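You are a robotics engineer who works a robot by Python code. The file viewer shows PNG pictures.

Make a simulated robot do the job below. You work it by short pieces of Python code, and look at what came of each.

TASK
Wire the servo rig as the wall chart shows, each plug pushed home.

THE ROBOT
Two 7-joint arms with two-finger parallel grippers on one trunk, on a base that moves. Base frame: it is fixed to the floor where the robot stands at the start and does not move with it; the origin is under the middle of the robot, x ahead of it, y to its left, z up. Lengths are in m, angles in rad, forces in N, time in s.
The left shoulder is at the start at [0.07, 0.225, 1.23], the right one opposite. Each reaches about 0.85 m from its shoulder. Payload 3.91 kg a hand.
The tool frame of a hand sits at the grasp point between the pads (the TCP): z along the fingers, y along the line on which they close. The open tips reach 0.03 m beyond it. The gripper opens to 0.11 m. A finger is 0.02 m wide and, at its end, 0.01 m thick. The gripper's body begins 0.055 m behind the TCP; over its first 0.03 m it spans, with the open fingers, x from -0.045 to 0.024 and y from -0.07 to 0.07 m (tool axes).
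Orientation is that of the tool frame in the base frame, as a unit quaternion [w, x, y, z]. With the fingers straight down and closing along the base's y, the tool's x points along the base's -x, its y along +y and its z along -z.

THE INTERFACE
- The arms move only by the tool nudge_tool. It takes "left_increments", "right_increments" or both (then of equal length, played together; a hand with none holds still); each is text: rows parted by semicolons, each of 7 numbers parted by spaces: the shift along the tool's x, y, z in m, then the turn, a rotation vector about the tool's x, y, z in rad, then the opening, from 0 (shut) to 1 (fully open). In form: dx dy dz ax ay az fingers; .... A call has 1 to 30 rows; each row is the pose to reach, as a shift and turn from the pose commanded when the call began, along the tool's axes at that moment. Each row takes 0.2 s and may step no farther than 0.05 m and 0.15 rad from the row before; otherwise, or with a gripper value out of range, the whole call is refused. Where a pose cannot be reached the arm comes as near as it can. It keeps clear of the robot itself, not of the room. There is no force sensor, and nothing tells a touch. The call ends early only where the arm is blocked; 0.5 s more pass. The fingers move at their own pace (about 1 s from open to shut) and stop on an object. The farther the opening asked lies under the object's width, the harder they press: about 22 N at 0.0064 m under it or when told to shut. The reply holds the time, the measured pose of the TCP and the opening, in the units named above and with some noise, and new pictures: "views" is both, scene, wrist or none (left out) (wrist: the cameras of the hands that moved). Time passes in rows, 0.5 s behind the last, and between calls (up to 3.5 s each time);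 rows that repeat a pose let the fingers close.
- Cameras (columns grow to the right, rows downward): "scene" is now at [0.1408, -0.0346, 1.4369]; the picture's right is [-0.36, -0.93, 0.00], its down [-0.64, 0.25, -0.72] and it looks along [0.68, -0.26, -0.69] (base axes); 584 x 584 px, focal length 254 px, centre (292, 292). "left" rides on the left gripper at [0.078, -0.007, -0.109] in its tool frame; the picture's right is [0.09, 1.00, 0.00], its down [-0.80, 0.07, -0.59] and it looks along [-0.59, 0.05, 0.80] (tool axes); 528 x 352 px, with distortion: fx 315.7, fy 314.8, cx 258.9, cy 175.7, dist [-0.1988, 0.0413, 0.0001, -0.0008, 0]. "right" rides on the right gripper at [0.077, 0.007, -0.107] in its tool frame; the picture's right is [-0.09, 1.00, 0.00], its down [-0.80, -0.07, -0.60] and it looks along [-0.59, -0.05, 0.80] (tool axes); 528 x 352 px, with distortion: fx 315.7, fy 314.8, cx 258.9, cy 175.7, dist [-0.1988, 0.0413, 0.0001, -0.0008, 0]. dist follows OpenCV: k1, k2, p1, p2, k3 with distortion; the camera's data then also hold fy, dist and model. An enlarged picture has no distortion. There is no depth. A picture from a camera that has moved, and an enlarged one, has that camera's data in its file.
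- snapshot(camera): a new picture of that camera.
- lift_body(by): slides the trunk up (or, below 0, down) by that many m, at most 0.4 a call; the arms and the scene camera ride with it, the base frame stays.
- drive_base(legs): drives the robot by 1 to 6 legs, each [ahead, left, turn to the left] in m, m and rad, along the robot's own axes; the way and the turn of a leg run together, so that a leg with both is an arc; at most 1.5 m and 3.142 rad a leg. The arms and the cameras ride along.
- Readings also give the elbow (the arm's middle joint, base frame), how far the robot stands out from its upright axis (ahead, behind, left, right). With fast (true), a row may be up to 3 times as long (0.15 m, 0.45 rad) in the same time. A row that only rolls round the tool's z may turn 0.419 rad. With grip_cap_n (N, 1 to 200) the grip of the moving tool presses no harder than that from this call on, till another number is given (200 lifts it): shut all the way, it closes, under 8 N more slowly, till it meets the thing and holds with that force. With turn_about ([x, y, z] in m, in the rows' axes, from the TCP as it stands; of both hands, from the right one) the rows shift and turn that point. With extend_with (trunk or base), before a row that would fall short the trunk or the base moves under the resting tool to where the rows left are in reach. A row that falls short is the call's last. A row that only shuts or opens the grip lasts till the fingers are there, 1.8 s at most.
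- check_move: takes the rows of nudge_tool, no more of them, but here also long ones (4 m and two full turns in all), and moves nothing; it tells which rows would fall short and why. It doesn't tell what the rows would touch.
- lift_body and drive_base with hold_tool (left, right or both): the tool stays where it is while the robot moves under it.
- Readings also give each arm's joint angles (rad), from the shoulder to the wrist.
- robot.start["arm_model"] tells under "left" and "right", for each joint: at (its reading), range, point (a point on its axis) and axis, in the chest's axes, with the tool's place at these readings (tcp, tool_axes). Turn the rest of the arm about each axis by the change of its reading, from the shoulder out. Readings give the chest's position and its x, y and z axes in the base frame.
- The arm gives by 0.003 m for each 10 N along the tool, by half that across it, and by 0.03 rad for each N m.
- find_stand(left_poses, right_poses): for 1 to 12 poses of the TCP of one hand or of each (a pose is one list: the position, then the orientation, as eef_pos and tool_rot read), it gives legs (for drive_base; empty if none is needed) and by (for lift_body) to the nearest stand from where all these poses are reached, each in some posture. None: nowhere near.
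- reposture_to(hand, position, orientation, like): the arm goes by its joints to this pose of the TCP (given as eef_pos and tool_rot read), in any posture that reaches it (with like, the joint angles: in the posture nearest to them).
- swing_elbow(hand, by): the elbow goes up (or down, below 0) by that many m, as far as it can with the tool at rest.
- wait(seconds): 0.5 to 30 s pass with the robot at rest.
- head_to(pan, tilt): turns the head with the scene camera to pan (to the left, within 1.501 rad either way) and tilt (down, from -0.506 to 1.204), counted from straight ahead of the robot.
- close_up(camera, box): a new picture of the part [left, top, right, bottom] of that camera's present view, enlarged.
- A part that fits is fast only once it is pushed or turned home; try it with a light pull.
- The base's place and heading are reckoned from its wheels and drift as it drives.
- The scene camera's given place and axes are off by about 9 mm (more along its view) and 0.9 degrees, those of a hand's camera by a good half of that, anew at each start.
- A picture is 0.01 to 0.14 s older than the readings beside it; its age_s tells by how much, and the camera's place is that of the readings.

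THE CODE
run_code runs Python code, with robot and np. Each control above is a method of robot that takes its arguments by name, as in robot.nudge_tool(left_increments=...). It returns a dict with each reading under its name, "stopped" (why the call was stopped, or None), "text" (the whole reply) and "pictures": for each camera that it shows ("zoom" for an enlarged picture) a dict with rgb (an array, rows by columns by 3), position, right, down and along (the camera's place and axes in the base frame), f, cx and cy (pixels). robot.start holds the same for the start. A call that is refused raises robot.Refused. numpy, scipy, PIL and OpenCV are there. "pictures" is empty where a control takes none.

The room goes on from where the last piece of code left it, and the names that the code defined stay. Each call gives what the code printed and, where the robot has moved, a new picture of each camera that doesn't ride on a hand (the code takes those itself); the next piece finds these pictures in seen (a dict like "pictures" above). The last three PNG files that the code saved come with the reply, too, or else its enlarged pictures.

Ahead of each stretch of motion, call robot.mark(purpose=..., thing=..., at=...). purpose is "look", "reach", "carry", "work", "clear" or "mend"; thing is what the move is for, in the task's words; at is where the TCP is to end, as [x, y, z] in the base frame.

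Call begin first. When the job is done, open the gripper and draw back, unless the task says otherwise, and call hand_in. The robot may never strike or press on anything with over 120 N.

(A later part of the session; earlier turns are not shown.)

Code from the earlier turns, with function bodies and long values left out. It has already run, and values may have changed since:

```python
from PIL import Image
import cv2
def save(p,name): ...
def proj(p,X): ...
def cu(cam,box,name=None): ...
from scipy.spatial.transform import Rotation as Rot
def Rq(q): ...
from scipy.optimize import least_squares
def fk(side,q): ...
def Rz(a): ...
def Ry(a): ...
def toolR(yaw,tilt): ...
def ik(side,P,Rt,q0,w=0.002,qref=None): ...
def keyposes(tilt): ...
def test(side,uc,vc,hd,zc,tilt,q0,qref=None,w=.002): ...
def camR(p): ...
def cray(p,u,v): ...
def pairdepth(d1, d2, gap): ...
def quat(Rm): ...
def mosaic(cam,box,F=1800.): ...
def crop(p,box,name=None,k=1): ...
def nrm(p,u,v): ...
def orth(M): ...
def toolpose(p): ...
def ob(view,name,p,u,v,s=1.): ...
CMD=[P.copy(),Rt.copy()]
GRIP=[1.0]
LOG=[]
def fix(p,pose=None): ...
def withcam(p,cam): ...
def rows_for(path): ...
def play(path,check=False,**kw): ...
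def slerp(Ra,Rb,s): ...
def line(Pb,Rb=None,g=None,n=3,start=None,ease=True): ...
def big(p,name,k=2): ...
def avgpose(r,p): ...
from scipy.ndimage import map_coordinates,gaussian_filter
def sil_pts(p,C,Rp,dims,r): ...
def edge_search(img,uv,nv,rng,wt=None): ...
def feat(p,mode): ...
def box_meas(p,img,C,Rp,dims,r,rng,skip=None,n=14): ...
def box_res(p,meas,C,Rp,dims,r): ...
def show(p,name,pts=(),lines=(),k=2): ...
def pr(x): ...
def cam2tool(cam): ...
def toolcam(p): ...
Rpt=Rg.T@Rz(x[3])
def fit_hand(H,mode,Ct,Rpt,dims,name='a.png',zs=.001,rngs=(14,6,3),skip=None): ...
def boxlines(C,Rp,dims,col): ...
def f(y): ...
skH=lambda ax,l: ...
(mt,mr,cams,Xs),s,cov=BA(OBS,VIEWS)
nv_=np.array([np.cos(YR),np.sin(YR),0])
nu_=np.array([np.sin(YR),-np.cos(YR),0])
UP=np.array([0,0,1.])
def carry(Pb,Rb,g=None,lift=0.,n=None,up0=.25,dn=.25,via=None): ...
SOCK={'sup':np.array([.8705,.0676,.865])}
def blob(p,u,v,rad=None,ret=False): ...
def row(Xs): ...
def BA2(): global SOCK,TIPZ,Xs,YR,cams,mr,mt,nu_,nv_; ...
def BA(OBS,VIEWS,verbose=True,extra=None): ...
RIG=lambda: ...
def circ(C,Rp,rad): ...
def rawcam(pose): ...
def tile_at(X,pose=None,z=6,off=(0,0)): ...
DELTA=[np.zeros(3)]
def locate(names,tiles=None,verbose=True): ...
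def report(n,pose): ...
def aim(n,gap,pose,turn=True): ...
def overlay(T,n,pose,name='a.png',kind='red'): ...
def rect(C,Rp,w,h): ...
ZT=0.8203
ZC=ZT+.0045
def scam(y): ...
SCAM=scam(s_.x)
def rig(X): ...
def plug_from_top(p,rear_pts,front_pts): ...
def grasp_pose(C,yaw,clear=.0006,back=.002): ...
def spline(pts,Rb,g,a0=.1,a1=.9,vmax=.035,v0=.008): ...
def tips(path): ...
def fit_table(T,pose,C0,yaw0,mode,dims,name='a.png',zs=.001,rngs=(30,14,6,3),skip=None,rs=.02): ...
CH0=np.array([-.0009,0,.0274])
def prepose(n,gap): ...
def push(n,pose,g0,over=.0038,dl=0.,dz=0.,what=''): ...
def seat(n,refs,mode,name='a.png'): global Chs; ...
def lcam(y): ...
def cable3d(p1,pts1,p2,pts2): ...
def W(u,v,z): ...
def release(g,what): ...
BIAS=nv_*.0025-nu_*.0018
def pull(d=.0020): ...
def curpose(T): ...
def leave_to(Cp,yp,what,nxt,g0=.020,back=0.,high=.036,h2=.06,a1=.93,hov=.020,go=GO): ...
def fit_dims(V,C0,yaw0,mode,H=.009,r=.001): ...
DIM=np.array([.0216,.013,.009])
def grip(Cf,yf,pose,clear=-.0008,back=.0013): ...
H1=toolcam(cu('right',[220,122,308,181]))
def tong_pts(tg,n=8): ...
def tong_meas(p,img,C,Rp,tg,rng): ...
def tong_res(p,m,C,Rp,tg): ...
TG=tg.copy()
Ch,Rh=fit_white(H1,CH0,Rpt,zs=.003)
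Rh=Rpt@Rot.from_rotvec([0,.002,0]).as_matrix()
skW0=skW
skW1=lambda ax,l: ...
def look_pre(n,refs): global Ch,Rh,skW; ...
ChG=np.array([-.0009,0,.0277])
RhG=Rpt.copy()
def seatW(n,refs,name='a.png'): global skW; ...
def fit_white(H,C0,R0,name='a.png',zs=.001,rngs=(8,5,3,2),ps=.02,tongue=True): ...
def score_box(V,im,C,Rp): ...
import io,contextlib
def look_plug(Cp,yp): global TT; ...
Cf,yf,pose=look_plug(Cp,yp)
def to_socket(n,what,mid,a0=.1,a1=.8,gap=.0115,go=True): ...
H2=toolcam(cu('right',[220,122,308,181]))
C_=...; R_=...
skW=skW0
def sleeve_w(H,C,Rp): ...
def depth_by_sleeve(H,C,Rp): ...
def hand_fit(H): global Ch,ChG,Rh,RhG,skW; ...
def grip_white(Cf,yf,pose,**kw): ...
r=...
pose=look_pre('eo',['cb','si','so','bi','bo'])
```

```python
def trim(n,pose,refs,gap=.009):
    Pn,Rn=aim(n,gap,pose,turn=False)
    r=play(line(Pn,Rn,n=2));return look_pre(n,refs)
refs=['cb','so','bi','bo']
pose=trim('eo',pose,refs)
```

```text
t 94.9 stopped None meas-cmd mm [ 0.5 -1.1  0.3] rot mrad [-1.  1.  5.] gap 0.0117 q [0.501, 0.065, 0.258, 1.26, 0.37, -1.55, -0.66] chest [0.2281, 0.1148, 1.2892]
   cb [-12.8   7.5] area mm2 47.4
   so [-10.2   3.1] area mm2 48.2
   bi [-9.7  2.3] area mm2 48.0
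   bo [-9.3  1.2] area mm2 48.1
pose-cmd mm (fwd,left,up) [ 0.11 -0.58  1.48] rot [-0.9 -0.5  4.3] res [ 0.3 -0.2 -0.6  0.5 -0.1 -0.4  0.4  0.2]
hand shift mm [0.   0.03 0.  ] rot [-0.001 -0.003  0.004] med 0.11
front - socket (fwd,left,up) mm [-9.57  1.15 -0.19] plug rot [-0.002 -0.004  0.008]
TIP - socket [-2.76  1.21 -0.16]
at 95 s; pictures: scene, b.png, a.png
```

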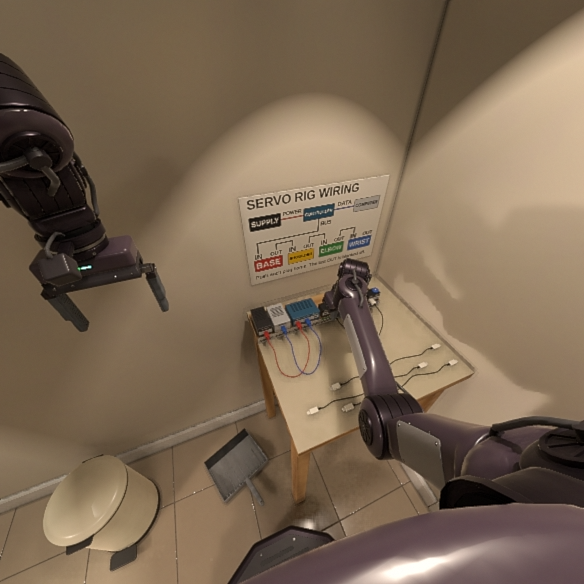

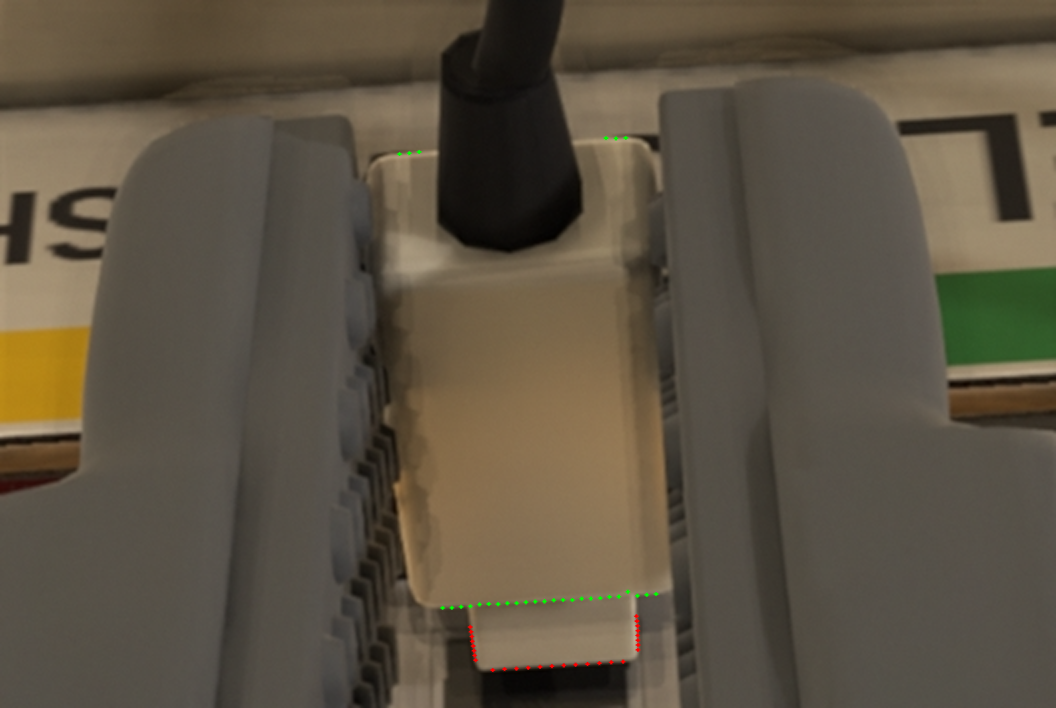

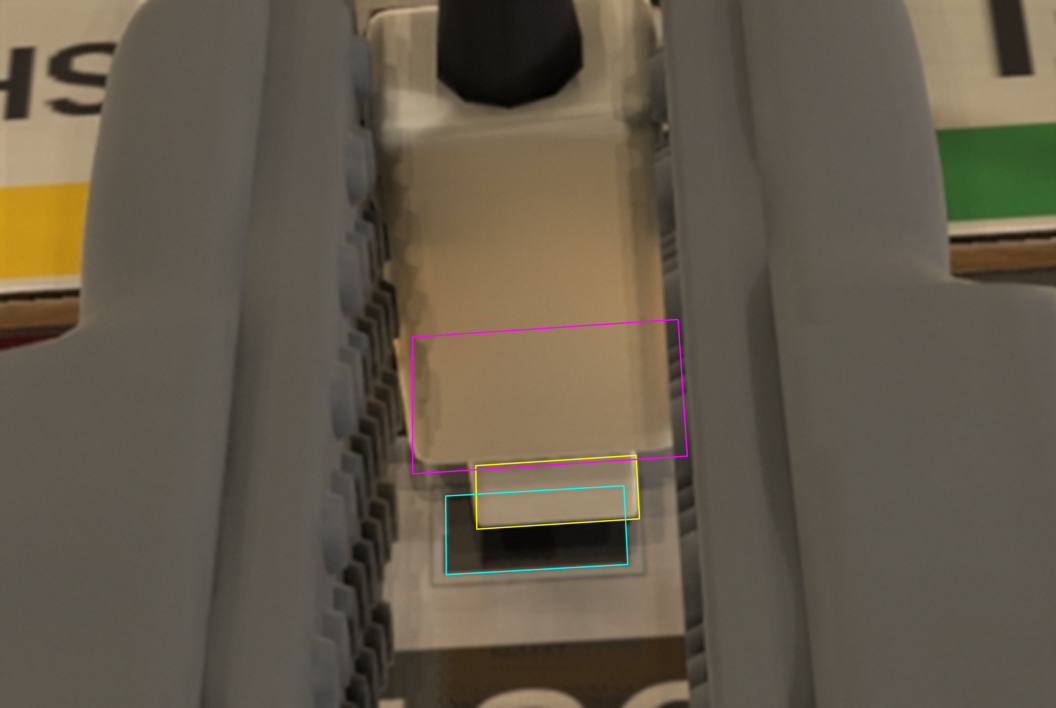

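```python
def push(n,pose,g0,over=.0038,dl=0.,dz=0.,what=''):
    Pa_,Ra_=aim(n,g0,pose,turn=False);Pa_=Pa_-nu_*dl+UP*dz
    path=[(Pa_,Ra_,0.)]+[(Pa_+nv_*s,Ra_,0.) for s in np.interp(np.arange(1,8),[0,3,7],[0,.0038,g0+over])]
    robot.mark(purpose='work',thing='push home '+what,at=[float(v) for v in path[-1][0]])
    r=play(path);DELTA[0]=DELTA[0]-nv_*(over+.0003);return r
r=push('eo',pose,.0092,dl=-.0001,what='the bus plug in ELBOW OUT')
pose,e=seatW('eo',refs)
```

```text
t 96.7 stopped None meas-cmd mm [-3.9  0.1  2.6] rot mrad [-1.  7.  1.] gap 0.0117 q [0.546, 0.073, 0.257, 1.192, 0.363, -1.534, -0.649] chest [0.225, 0.1142, 1.2893]
pose-cmd mm (fwd,left,up) [-4.08 -0.35  1.99] rot [0.7 2.6 1.7] res [ 0.4 -0.1 -0.7  0.1 -0.1 -0.2  0.3  0.1]
hand shift mm [-0.05 -0.    0.  ] rot [ 0.    -0.005 -0.001] med 0.02
front - socket [-0.52  0.12  0.5 ] across the view 0.02 chest lean 0.0027
at 97 s; pictures: scene, a.png
```

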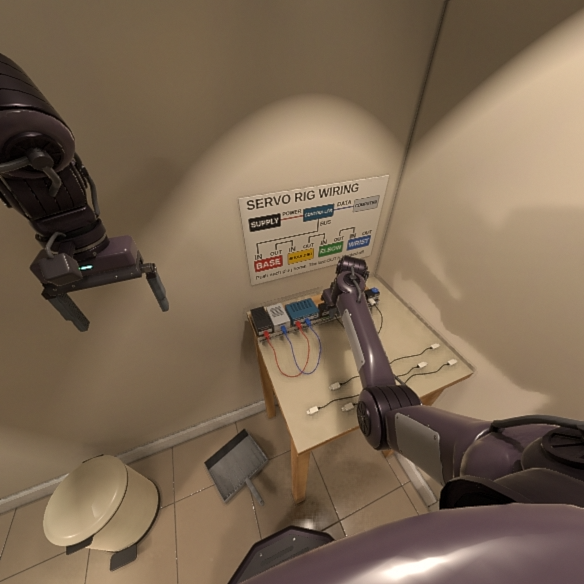

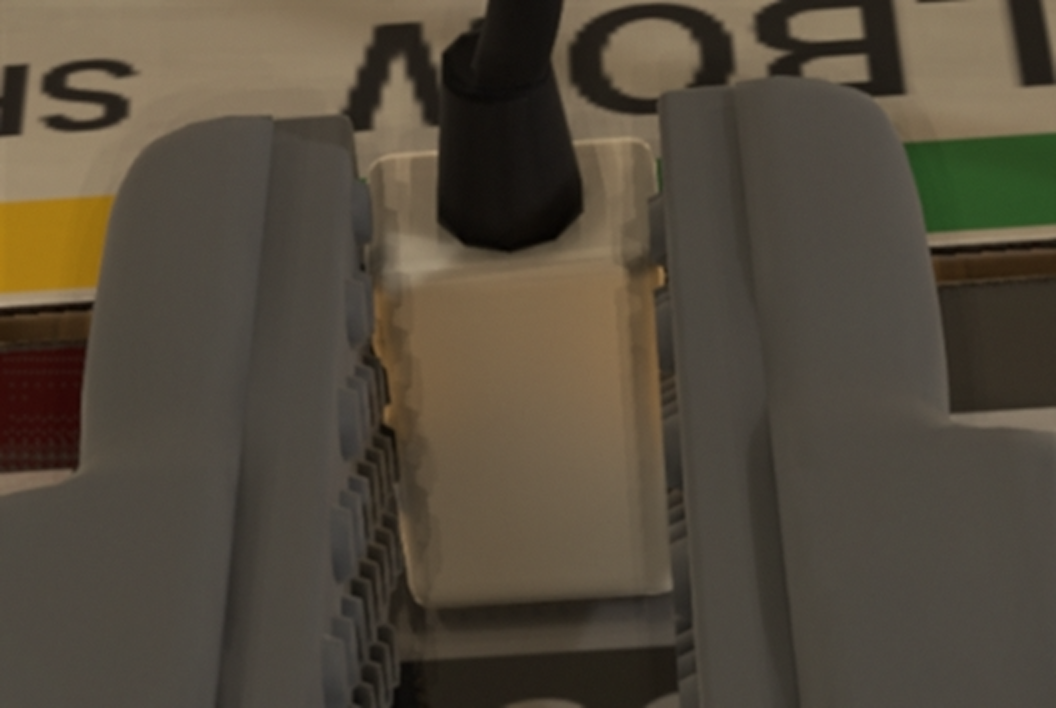

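```python
def pull(d=.0024):
    back=-(DELTA[0]@nv_)+d
    Pn=CMD[0]-nv_*back;DELTA[0]=DELTA[0]-(Pn-CMD[0])
    return play(line(Pn,n=2))
r=pull()
pose,e=seatW('eo',refs)
TXZ=.0115;PPM=10
def rectify(T,pose,C,hw,hh):
    us=np.arange(-hw*PPM,hw*PPM+1)/PPM/1000;zs=-np.arange(-hh*PPM,hh*PPM+1)/PPM/1000
    U,Z=np.meshgrid(us,zs);X=C+U.reshape(-1,1)*nu_+Z.reshape(-1,1)*UP;uv=proj(fix(T,pose),X).astype(np.float32)
    g=T['rgb'].astype(np.float32);g=g[...,1]*.7+g[...,0]*.3
    return cv2.remap(g,uv[:,0].reshape(U.shape),uv[:,1].reshape(U.shape),cv2.INTER_CUBIC,borderMode=cv2.BORDER_REPLICATE)
TPL={};ims=[]
for n in('bi','bo','so','cb','cd','cp'):
    T=tile_at(SOCK[n]+UP*TXZ,pose);TPL[n]=rectify(T,pose,SOCK[n]+UP*TXZ,8,4);ims.append(rectify(T,pose,SOCK[n]+UP*TXZ,14,10))
im=np.vstack([np.hstack(ims[:3]),np.hstack(ims[3:])]);Image.fromarray(np.clip(im*1.3,0,255).astype(np.uint8)).save('b.png')
Zq=withcam(cu('scene',[295,345,385,435],'c.png'),SCAM)
```

```text
t 97.3 stopped None meas-cmd mm [2.2 1.1 2.4] rot mrad [-1. -1.  3.] gap 0.0117 q [0.531, 0.068, 0.26, 1.218, 0.361, -1.532, -0.653] chest [0.2285, 0.1148, 1.2885]
pose-cmd mm (fwd,left,up) [ 2.25 -0.3   1.92] rot [-1.9 -1.   2.7] res [ 0.   0.  -0.2 -0.3 -0.   0.1  0.2  0.3]
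hand shift mm [-0.04 -0.    0.  ] rot [ 0.    -0.005 -0.001] med 0.01
front - socket [-0.55  0.11  0.51] across the view -0.00 chest lean 0.0047
at 97 s; pictures: scene, a.png, b.png, c.png
```

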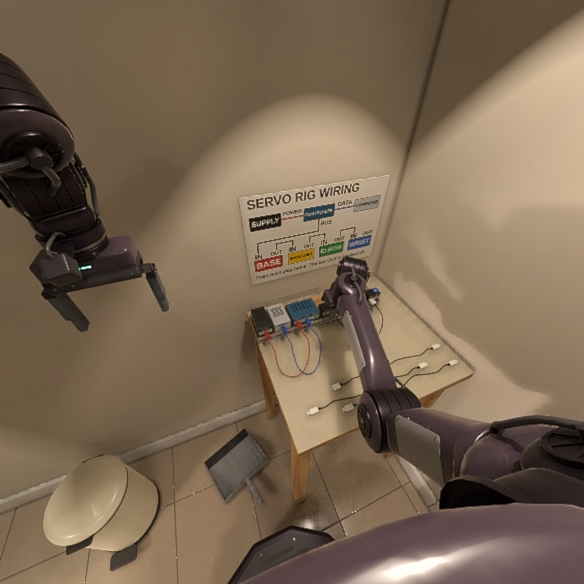

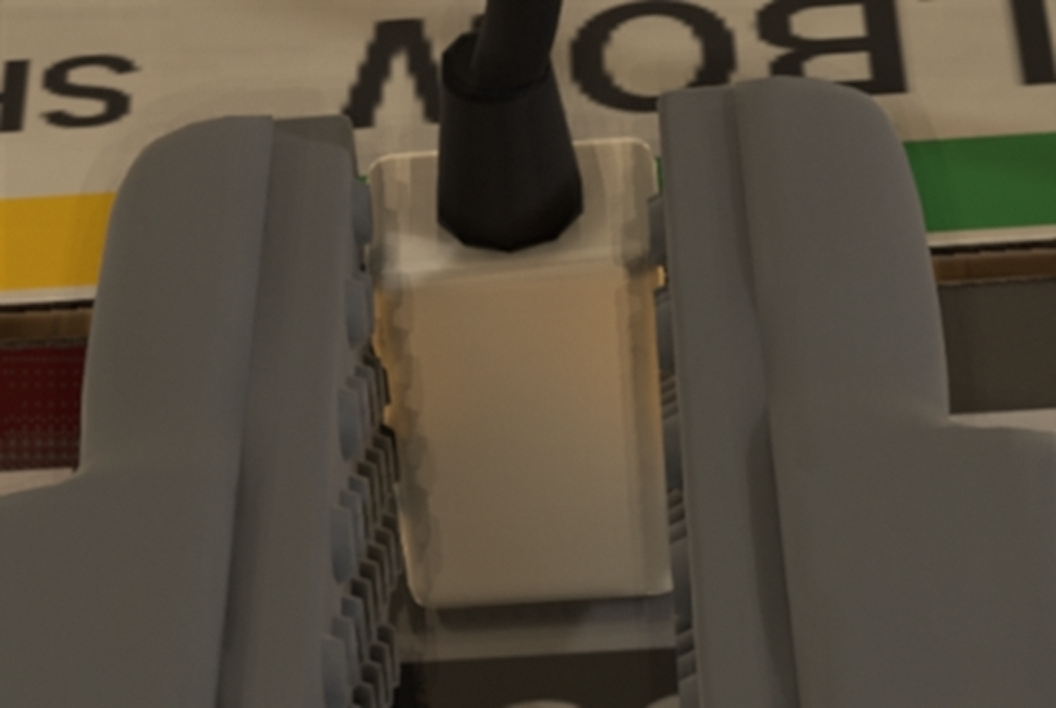

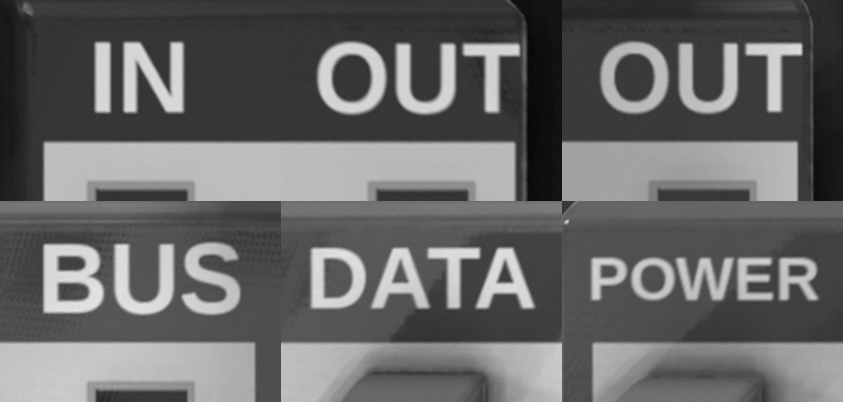

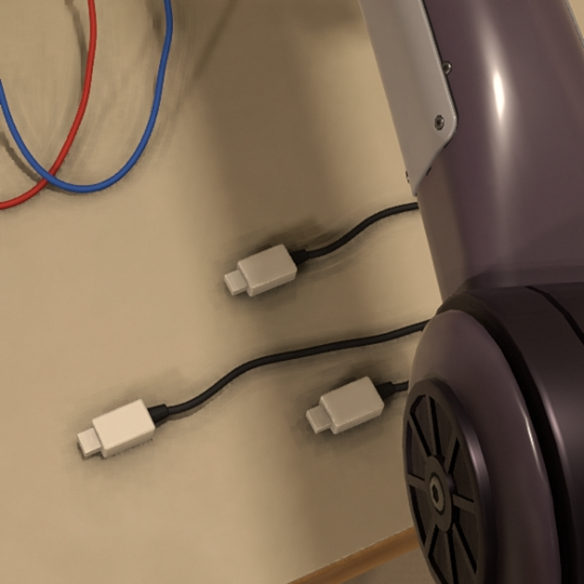

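```python
TXZ=.0137
for n in('bi','bo','cb','cd','cp'):
    T=tile_at(SOCK[n]+UP*TXZ,pose);TPL[n]=rectify(T,pose,SOCK[n]+UP*TXZ,7 if n=='bi' else 8,4.5)
for n in('ei','si','wi'): TPL[n]=TPL['bi']
for n in('eo','so'): TPL[n]=TPL['bo']
def locate(names,tiles=None,verbose=True):
    tiles=list(tiles or []);ob_=[];pose=(CMD[0]+DELTA[0],CMD[1])
    for n in names:
        C=SOCK[n]+UP*TXZ;uv0=proj(rawcam(pose),C)[0]
        if not(20<uv0[0]<508 and 10<uv0[1]<228): print('  out of view',n,uv0);continue
        T=None
        for t in tiles:
            uv=proj(fix(t,pose),C)[0]
            if 130<uv[0]<t['rgb'].shape[1]-130 and 70<uv[1]<t['rgb'].shape[0]-70: T=t;break
        if T is None: T=tile_at(C,pose);tiles.append(T)
        tp_=TPL[n];hw=(tp_.shape[1]-1)/2/PPM+5;hh=(tp_.shape[0]-1)/2/PPM+5
        im=rectify(T,pose,C,hw,hh);cc=cv2.matchTemplate(im,tp_,cv2.TM_CCOEFF_NORMED);j,i=np.unravel_index(np.argmax(cc),cc.shape)
        if not(0<i<cc.shape[1]-1 and 0<j<cc.shape[0]-1) or cc[j,i]<.9: print('  no match',n,round(float(cc.max()),2));continue
        di=.5*(cc[j,i-1]-cc[j,i+1])/(cc[j,i-1]-2*cc[j,i]+cc[j,i+1]);dj=.5*(cc[j-1,i]-cc[j+1,i])/(cc[j-1,i]-2*cc[j,i]+cc[j+1,i])
        du=(i+di-50)/PPM/1000;dz=-(j+dj-50)/PPM/1000;uv=proj(fix(T,pose),C+nu_*du+UP*dz)[0]
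        if verbose: print('  ',n,'%.2f %.2f ncc %.3f'%(du*1000,dz*1000,cc[j,i]))
        ob_.append((C,nrm(T,*uv)))
    tpP,tRP=toolpose(tiles[0]);Rm=slerp(tRP,Rq(LOG[-1][2]['right_tool_rot']),.5);R0_=slerp(CMD[1],Rm,.5)
    p0=(CMD[0]+DELTA[0]+tpP+np.array(LOG[-1][2]['right_eef_pos']))/3
    def g(y): return p0+y[:3],Rot.from_rotvec(y[3:]).as_matrix()@R0_
    def f(y):
        p,Rt_=g(y);res=[]
        for C,xy in ob_:
            c=(Rt_@mr).T@(C-p-Rt_@mt);res+=list((c[:2]/c[2]-xy)*1800/.5)
        return np.r_[res,y[:3]/.0008,y[3:]/.002]
    s_=least_squares(f,np.zeros(6),x_scale=.001,loss='soft_l1',f_scale=2);p,Rt_=g(s_.x);DELTA[0]=p-CMD[0]
    print('pose-cmd mm (fwd,left,up)',(DELTA[0]@RIG()*1000).round(2),'rot',(Rot.from_matrix(Rt_@CMD[1].T).as_rotvec()@RIG()*1000).round(1),'res',s_.fun[:2*len(ob_)].round(1))
    return p,Rt_
_=locate(['cp','cd','cb','so','bi','bo','wi'])
Cp,yp=plug_from_top(Zq,[(282,244),(296,270)],[(237,261),(250,288)]);Cp=Cp+BIAS
r=leave_to(Cp,yp,'bus plug in ELBOW OUT','second bus cable, left plug',h2=.055)
Cf,yf,pose=look_plug(Cp,yp)
```

```text
cp 0.34 0.48 ncc 0.993
   cd 0.18 0.31 ncc 0.997
   cb 0.11 0.20 ncc 0.997
   so 0.26 -0.24 ncc 0.988
   bi 0.20 -0.44 ncc 0.998
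   bo 0.40 -0.55 ncc 0.996
   wi 0.53 -0.67 ncc 0.992
pose-cmd mm (fwd,left,up) [ 2.3  -0.23  1.92] rot [-2.2 -1.   2.2] res [ 0.5 -0.3 -0.5  0.4 -0.5  0.1  1.8 -0.9 -1.6  0.3  0.3  0.3 -0.   0. ]
plug [ 0.128  -0.2218  0.0045] len 0.0214 yaw rel 1.556
[ 0.2315 -0.0171  0.0534] yaw 0.00
[ 0.2273 -0.0308  0.0687] yaw 0.03
[ 0.2183 -0.052   0.0744] yaw 0.17
[ 0.1441 -0.1875  0.0601] yaw 1.36
[ 0.1353 -0.205   0.0489] yaw 1.49
[ 0.1293 -0.2173  0.0331] yaw 1.56
[ 0.1282 -0.2193  0.0226] yaw 1.56
15 every row is in reach
t 98.4 stopped None meas-cmd mm [-1.6 -0.7  0.3] rot mrad [3. 4. 4.] gap 0.0199 q [0.532, 0.07, 0.262, 1.213, 0.361, -1.538, -0.653] chest [0.2281, 0.1147, 1.2886]
t 102.3 stopped None meas-cmd mm [ 0.5 -2.  -1.1] rot mrad [6. 3. 1.] gap 0.0258 q [0.007, -0.192, 0.361, 1.873, 0.063, -1.888, -1.995] chest [0.226, 0.1142, 1.2905]
[np.float32(16.2), np.float32(16.2), np.float32(16.2), np.float32(16.2), np.float32(9.5)]
table fit shift mm [ 0.04  0.14 -0.19] rot [-0.001 -0.006  0.   ] med px 0.05
plug at [ 0.1277 -0.2198  0.0048] yaw 1.569
at 102 s; pictures: scene, c.png, a.png
```

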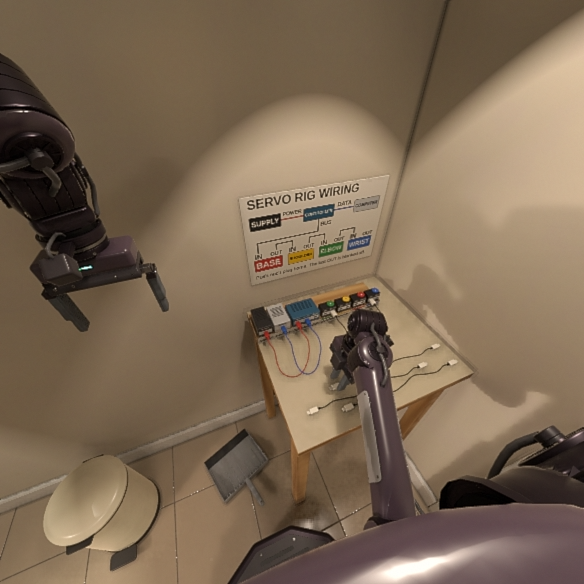

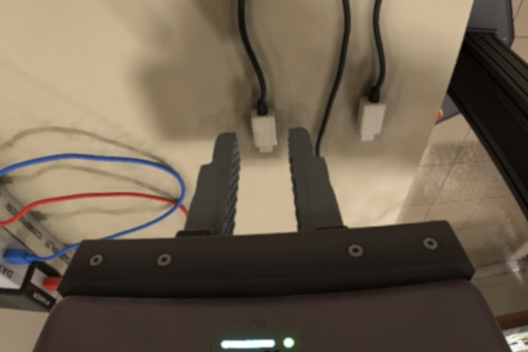

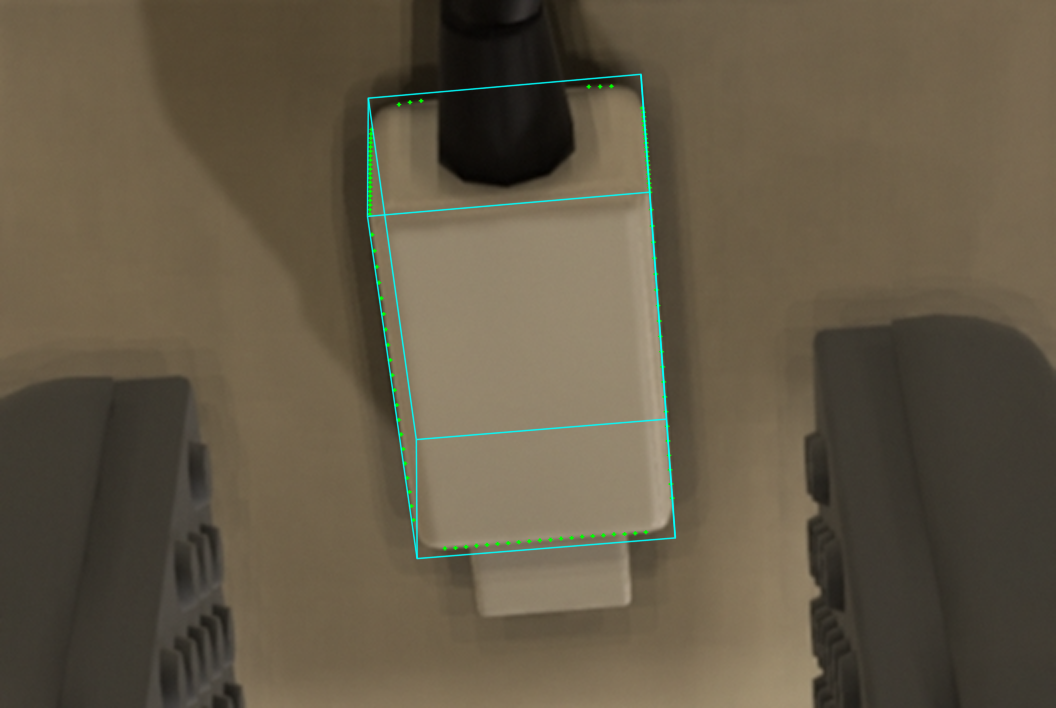

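```python
def relook(Cf,yf,pose):
    T1=tile_at(Cf,pose,off=(0,3))
    C2,y2,Rf=fit_table(T1,pose,Cf,yf,'rgb',DIM,zs=.003,rngs=(18,8,4,2),rs=.02);return C2,y2
def grip(Cf,yf,pose,clear=-.0010,back=.0011):
    Pg,Rg=grasp_pose(Cf,yf,clear=clear,back=back);Pg=Pg+UP*np.clip(Cf[2]-ZC,-.0025,.0025)
    Pc=CMD[0]+(Pg-pose[0]);print('cmd tip z over table mm',((Pc+Rg@[.0097,0,.03])[2]-ZT)*1000)
    path=line(Pc,Rg,n=3);path+=[(Pc,Rg,GRIP[0]),(Pc,Rg,0.)]
    return play(path)
def to_socket(n,what,mid,a0=.1,a1=.8,gap=.0108):
    Pi,Ri=prepose(n,gap);Pi=Pi-UP*.0005;Pa=CMD[0];Pe=Pi-nv_*.004
    path=spline([Pa]+mid(Pa,Pe)+[Pe],Ri,0.,a0=a0,a1=a1)+[(Pi-nv_*s,Ri,0.) for s in(.0015,.0004,0)]
    tips(path[:2]+path[-8:-2]);ck=play(path,check=True)['text'];print(len(path),ck);assert ck.startswith('every row')
    robot.mark(purpose='carry',thing=what,at=[float(v) for v in Pi])
    r=play(path,views='wrist');save(r['pictures']['right'],'c.png');DELTA[0]=(np.array(r['right_eef_pos'])-CMD[0])*.6;return r
Cf,yf=relook(Cf,yf,pose)
r=grip_white(Cf,yf,pose)
assert 0.011<r['right_finger_gap']<0.013 and np.abs((Ch-CH0)@Rpt).max()<.0025
r=to_socket('cb','bus plug to the CONTROLLER BUS socket',lambda Pa,Pi:[Pa+UP*.03,Pa+UP*.065+nv_*.04+nu_*.03,Pi-nv_*.045+UP*.035+nu_*.008,Pi-nv_*.012+UP*.003+nu_*.001],a0=.06,a1=.75)
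refs=['cp','eo','si','so','bi']
pose=look_pre('cb',refs)
```

```text
table fit shift mm [0.01 0.03 0.01] rot [-0.002 -0.01  -0.   ] med px 0.05
cmd tip z over table mm 0.13782672674578222
t 104.6 stopped None meas-cmd mm [-1.3 -1.  -1. ] rot mrad [ 3. -1. -3.] gap 0.0121 q [-0.014, -0.18, 0.333, 1.834, 0.145, -1.833, -2.058] chest [0.226, 0.1142, 1.2905]
hand shift mm [-0.04  0.02  0.05] rot [-0.     0.001 -0.001] med 0.12
by tongue [-1.69  0.08 -0.49] sleeve says farther by -0.16 mm
in hand: shift [-1.65  0.07 -0.54] rot [ 0.001  0.005 -0.008]
[ 0.1286 -0.2191  0.013 ] yaw 1.57
[ 0.1327 -0.2125  0.0295] yaw 1.47
[ 0.1719 -0.0982  0.0709] yaw 0.16
[ 0.1737 -0.0805  0.0685] yaw 0.03
[ 0.1731 -0.0519  0.0574] yaw 0.01
[ 0.1711 -0.034   0.047 ] yaw 0.01
[ 0.17   -0.0243  0.0428] yaw 0.01
[ 0.17   -0.0218  0.0428] yaw 0.01
19 every row is in reach
t 108.8 stopped None meas-cmd mm [ 1.5  0.7 -0.5] rot mrad [ 3. -2.  2.] gap 0.0121 q [0.494, 0.005, 0.112, 1.271, 0.613, -1.538, -0.744] chest [0.2278, 0.1146, 1.2889]
   cp -0.87 0.12 ncc 0.981
   eo -0.53 0.30 ncc 0.991
   si -0.47 0.30 ncc 0.996
   so -0.46 0.34 ncc 0.994
   bi -0.46 0.31 ncc 0.995
pose-cmd mm (fwd,left,up) [ 1.26 -0.38 -0.84] rot [ 0.  -1.7 -1.3] res [-0.1  0.3 -0.1 -0.6  0.3 -0.1  0.3 -0.3 -0.4  0.6]
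hand shift mm [-0.03  0.05  0.  ] rot [-0.002 -0.005  0.006] med 0.16
front - socket (fwd,left,up) mm [-9.52 -0.28 -1.26] plug rot [-0.002 -0.006  0.005]
TIP - socket [-2.7  -0.24 -1.22]
at 109 s; pictures: scene, c.png, b.png, a.png
```

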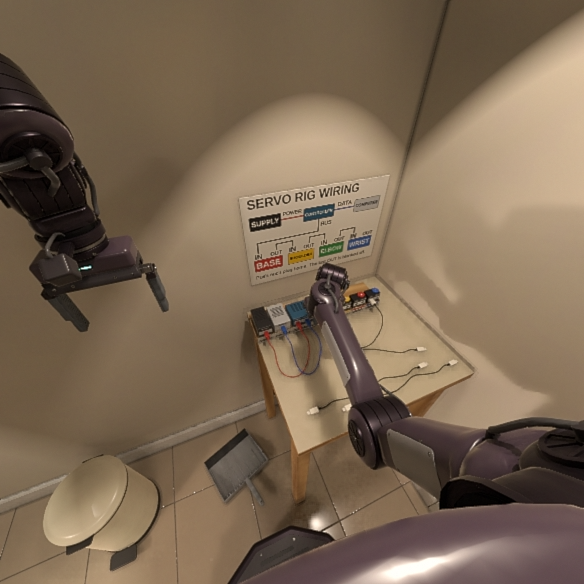

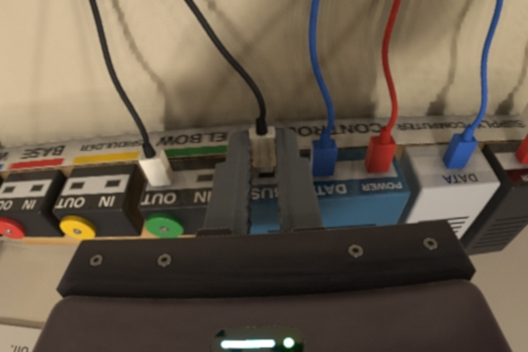

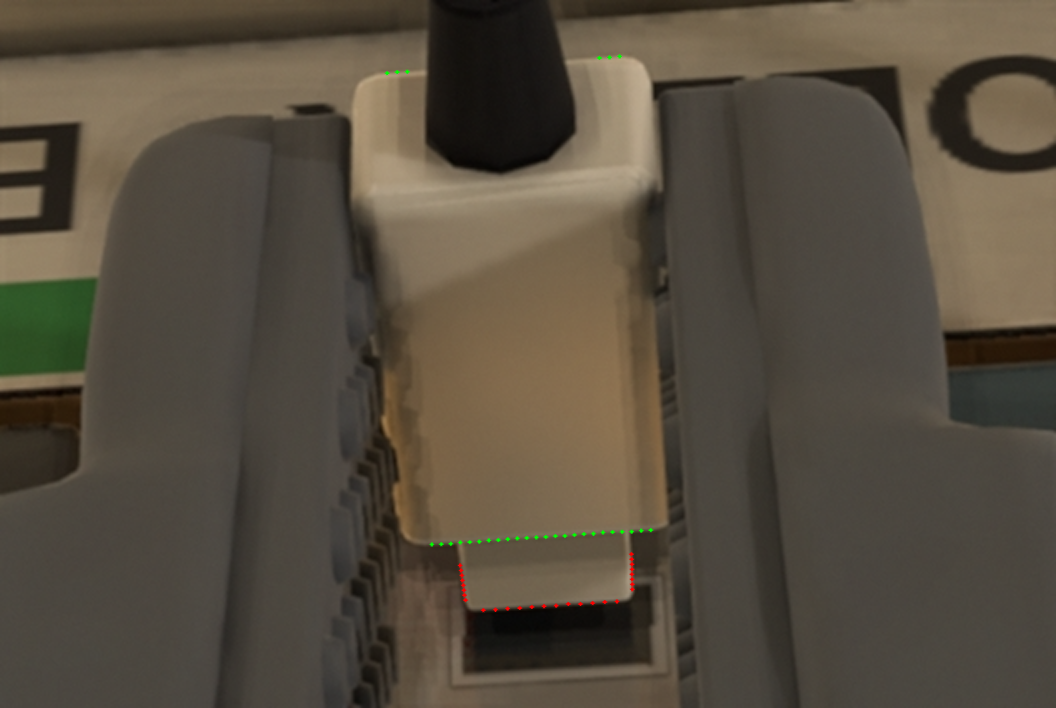

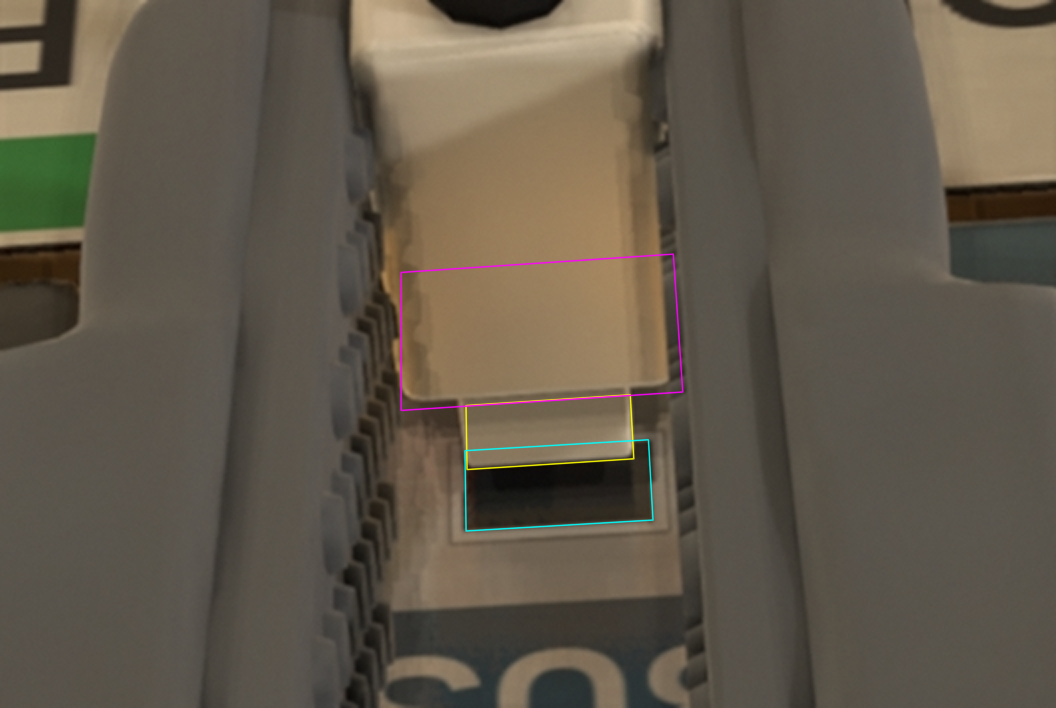

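```python
r=push('cb',pose,.0090,over=.0046,what='the bus plug in CONTROLLER BUS')
pose,e=seatW('cb',refs)
print('finger corner before the face mm',(pose[0]+pose[1]@np.array([-.0097,0,.03])-SOCK['cb'])@nv_*1000)
```

```text
t 110.7 stopped None meas-cmd mm [-3.3 -1.  -1.1] rot mrad [5. 9. 1.] gap 0.0121 q [0.541, 0.007, 0.113, 1.206, 0.6, -1.531, -0.731] chest [0.226, 0.1143, 1.2892]
pose-cmd mm (fwd,left,up) [-3.25 -0.56 -0.52] rot [ 1.5  3.2 -1.6] res [-0.1  0.1 -0.4 -0.4  0.5  0.5  0.7 -0.3 -0.7  0.1]
hand shift mm [-0.02  0.    0.  ] rot [-0.    -0.001 -0.002] med 0.02
front - socket [-0.07 -0.17  0.26] across the view 0.15 chest lean 0.0032
finger corner before the face mm -0.022876163032839108
at 111 s; pictures: scene, a.png
```

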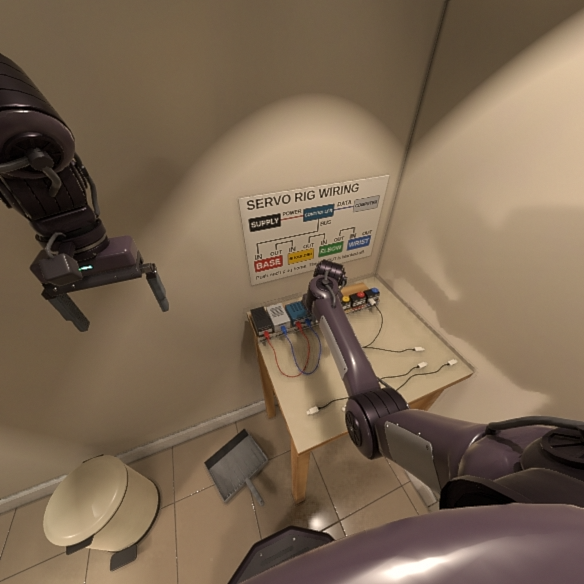

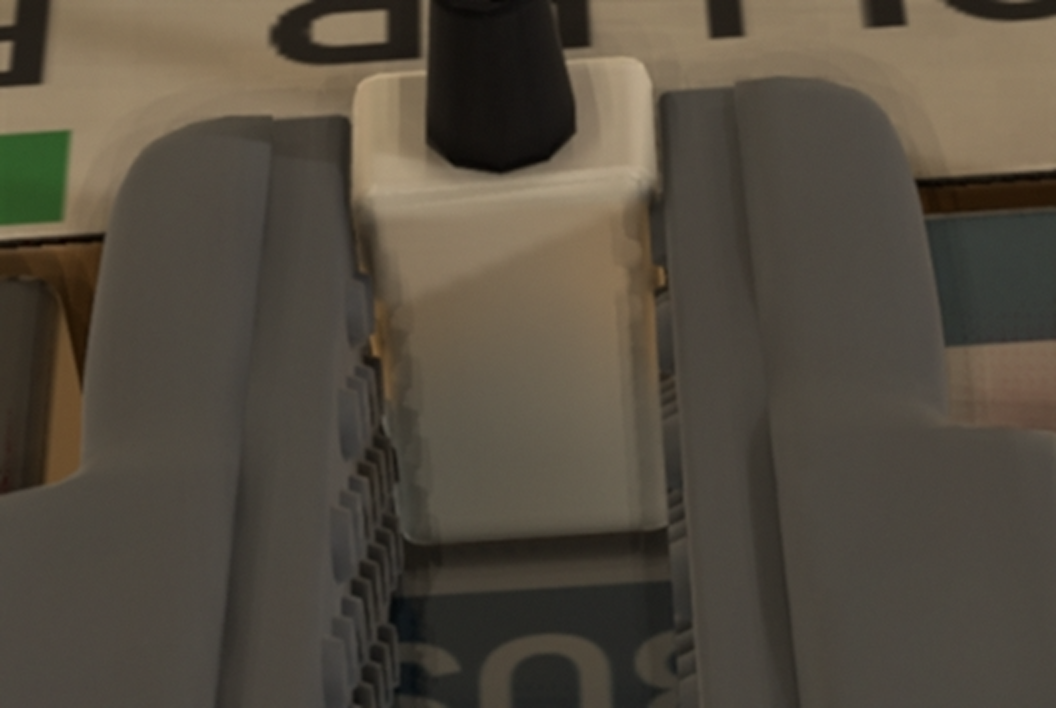

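```python
r=pull(.0028)
pose,e=seatW('cb',refs)
Zq=withcam(cu('scene',[392,325,442,375],'b.png'),SCAM)
Zr=withcam(cu('scene',[330,285,470,425],'c.png'),SCAM)
```

```text
t 111.3 stopped None meas-cmd mm [ 2.3 -0.  -1.4] rot mrad [-0. -4.  2.] gap 0.0121 q [0.524, 0.005, 0.117, 1.236, 0.6, -1.525, -0.737] chest [0.229, 0.1156, 1.2893]
pose-cmd mm (fwd,left,up) [ 2.58 -0.53 -0.63] rot [-1.  -2.1  0.7] res [ 0.   0.2 -0.6 -0.3  0.4 -0.3  0.7  0.  -0.6  0.4]
hand shift mm [-0.02  0.    0.  ] rot [-0.    -0.001 -0.001] med 0.00
front - socket [-0.14 -0.17  0.23] across the view 0.07 chest lean 0.0051
at 111 s; pictures: scene, a.png, b.png, c.png
```

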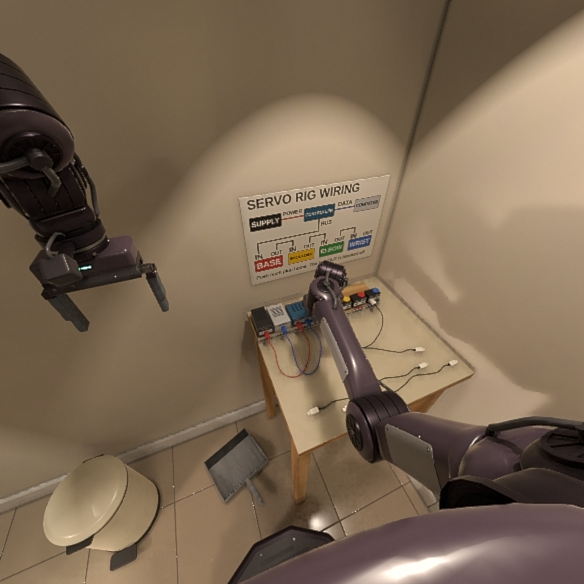

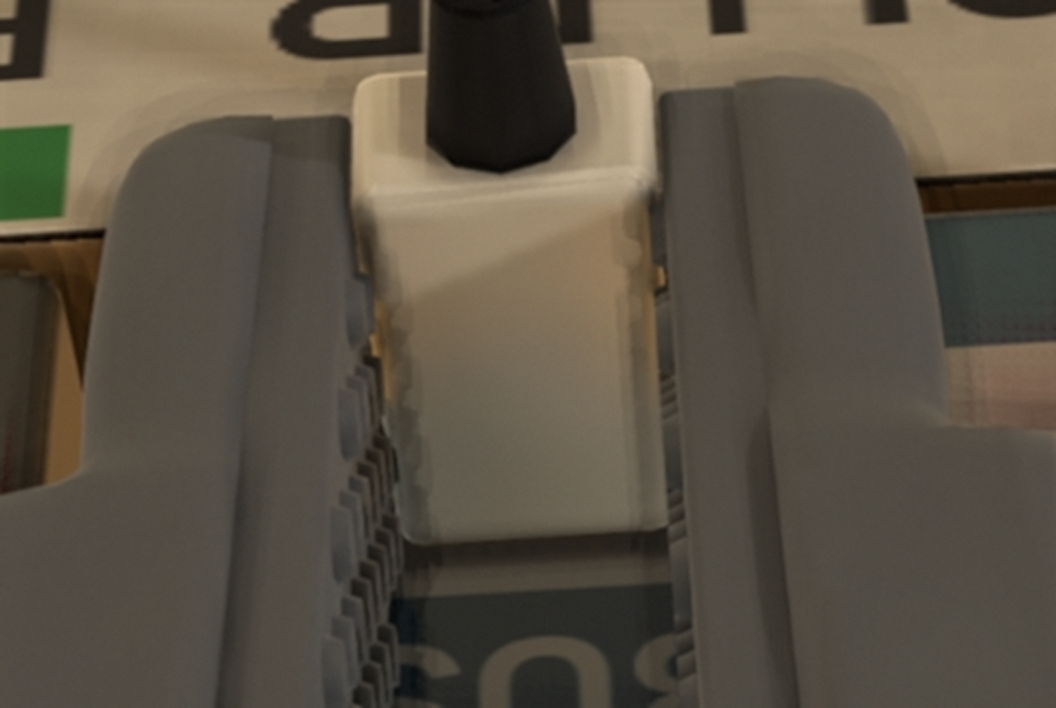

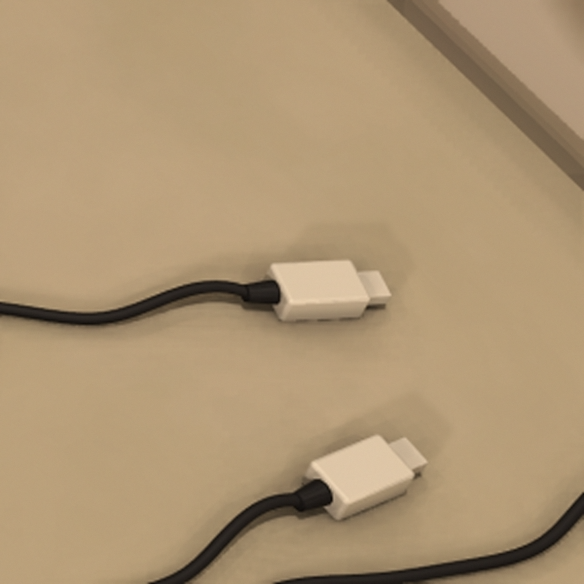

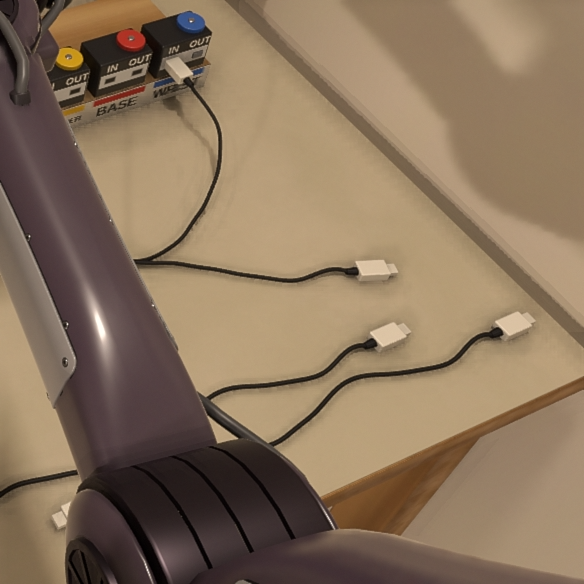

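```python
Cp,yp=plug_from_top(Zq,[(270,264),(288,304)],[(351,260),(369,299)]);Cp=Cp+BIAS
r=leave_to(Cp,yp,'bus plug in CONTROLLER BUS','second bus cable, right plug',h2=.055)
Cf,yf,pose=look_plug(Cp,yp)
```

```text
plug [ 0.4236 -0.2124  0.0045] len 0.0218 yaw rel -1.891
[ 0.1703 -0.0113  0.0549] yaw 0.01
[ 0.1789 -0.0232  0.0696] yaw -0.01
[ 0.1986 -0.0425  0.0753] yaw -0.15
[ 0.3874 -0.184   0.0603] yaw -1.73
[ 0.4069 -0.1992  0.0484] yaw -1.86
[ 0.4181 -0.2079  0.033 ] yaw -1.89
[ 0.4199 -0.2093  0.0226] yaw -1.89
18 every row is in reach
t 112.2 stopped None meas-cmd mm [ 0.6 -0.1  0.3] rot mrad [-0. -6.  2.] gap 0.0202 q [0.527, 0.003, 0.115, 1.232, 0.6, -1.527, -0.735] chest [0.228, 0.1152, 1.2884]
t 118.0 stopped None meas-cmd mm [ 0.8  0.2 -0.6] rot mrad [1. 4. 2.] gap 0.0261 q [0.173, 0.344, 0.457, 1.424, 0.166, -1.695, 1.19] chest [0.2266, 0.1131, 1.2904]
[np.float32(17.2), np.float32(17.2), np.float32(17.2), np.float32(12.0), np.float32(12.0)]
table fit shift mm [-0.12 -0.2  -0.26] rot [-0.001 -0.012 -0.001] med px 0.09
plug at [ 0.422  -0.2092  0.0038] yaw -1.905
at 118 s; pictures: scene, c.png, a.png
```

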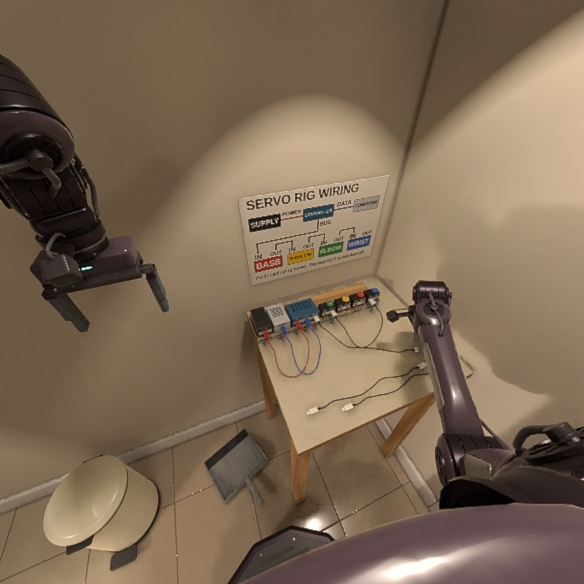

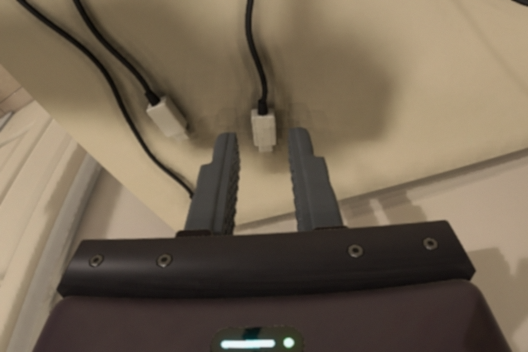

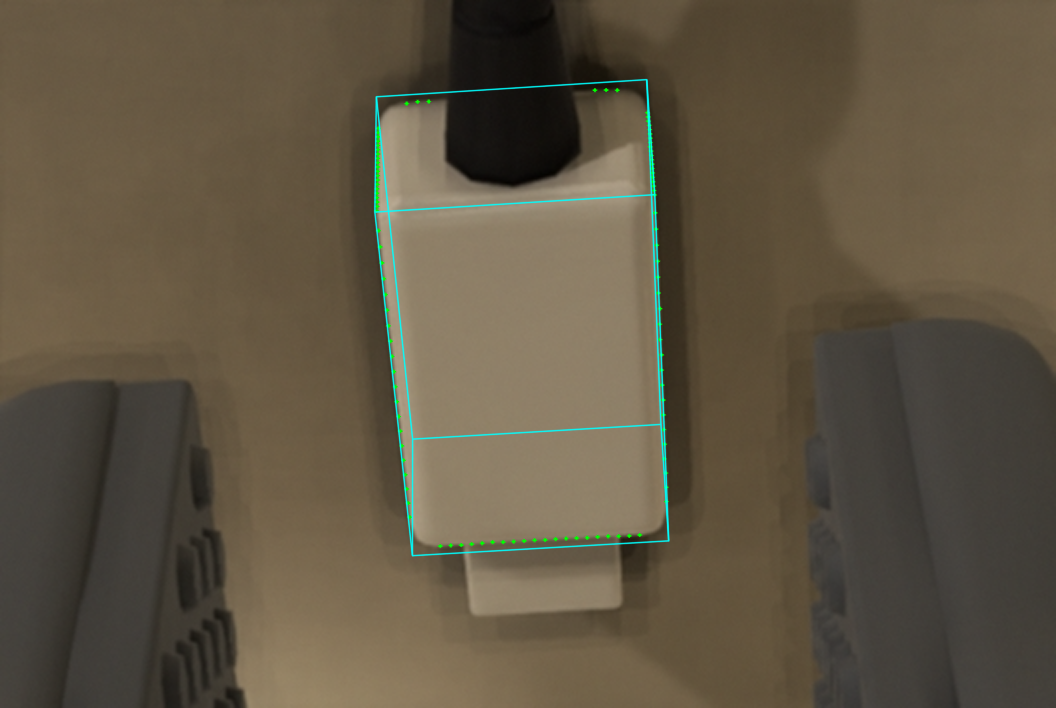

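```python
r=grip_white(Cf,yf,pose,back=.0018)
assert 0.011<r['right_finger_gap']<0.013 and np.abs((Ch-CH0)@Rpt).max()<.003
r=to_socket('bi','bus plug to the BASE IN socket',lambda Pa,Pi:[Pa+UP*.03,Pa+UP*.06+nv_*.03-nu_*.04,Pi-nv_*.05+UP*.025+nu_*.005,Pi-nv_*.012+UP*.002],a0=.05,a1=.8)
refs=['ei','eo','si','wi']
pose=look_pre('bi',refs)
```

```text
cmd tip z over table mm -1.1004612164552396
t 119.6 stopped None meas-cmd mm [-1.3  0.   1.9] rot mrad [ 2.  0. -3.] gap 0.0118 q [0.173, 0.333, 0.454, 1.374, 0.178, -1.641, 1.201] chest [0.2251, 0.1136, 1.2908]
hand shift mm [-0.03  0.01  0.04] rot [-0.     0.001 -0.   ] med 0.09
by tongue [0.53 0.06 0.11] sleeve says farther by 0.59 mm
in hand: shift [ 0.84  0.04 -0.21] rot [ 0.001  0.002 -0.001]
[ 0.4193 -0.2082  0.0119] yaw -1.90
[ 0.4143 -0.2031  0.0269] yaw -1.78
[ 0.3405 -0.0932  0.0621] yaw -0.20
[ 0.3346 -0.0793  0.0599] yaw -0.07
[ 0.3278 -0.0564  0.0531] yaw 0.00
[ 0.3246 -0.0371  0.0455] yaw 0.00
[ 0.3241 -0.0268  0.0425] yaw 0.00
[ 0.3241 -0.0243  0.0425] yaw 0.00
21 every row is in reach
t 124.0 stopped None meas-cmd mm [-0.2 -0.6 -1.1] rot mrad [-2.  1. -2.] gap 0.0118 q [0.602, 0.269, 0.469, 1.019, -0.522, -1.47, -0.03] chest [0.2281, 0.1142, 1.2908]
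   ei 0.48 -0.92 ncc 0.994
   eo 0.52 -0.84 ncc 0.983
   si 0.59 -0.82 ncc 0.998
   wi 0.38 -0.61 ncc 0.985
pose-cmd mm (fwd,left,up) [-0.38  0.28  0.2 ] rot [-0.  -0.1 -2.2] res [ 0.   0.3 -0.4 -0.4  0.6  0.1 -0.2 -0. ]
hand shift mm [-0.05 -0.05  0.  ] rot [-0.    -0.006 -0.005] med 0.11
front - socket (fwd,left,up) mm [-11.23   0.14  -0.23] plug rot [-0.    -0.006 -0.007]
TIP - socket [-4.41  0.09 -0.19]
at 124 s; pictures: scene, c.png, b.png, a.png
```

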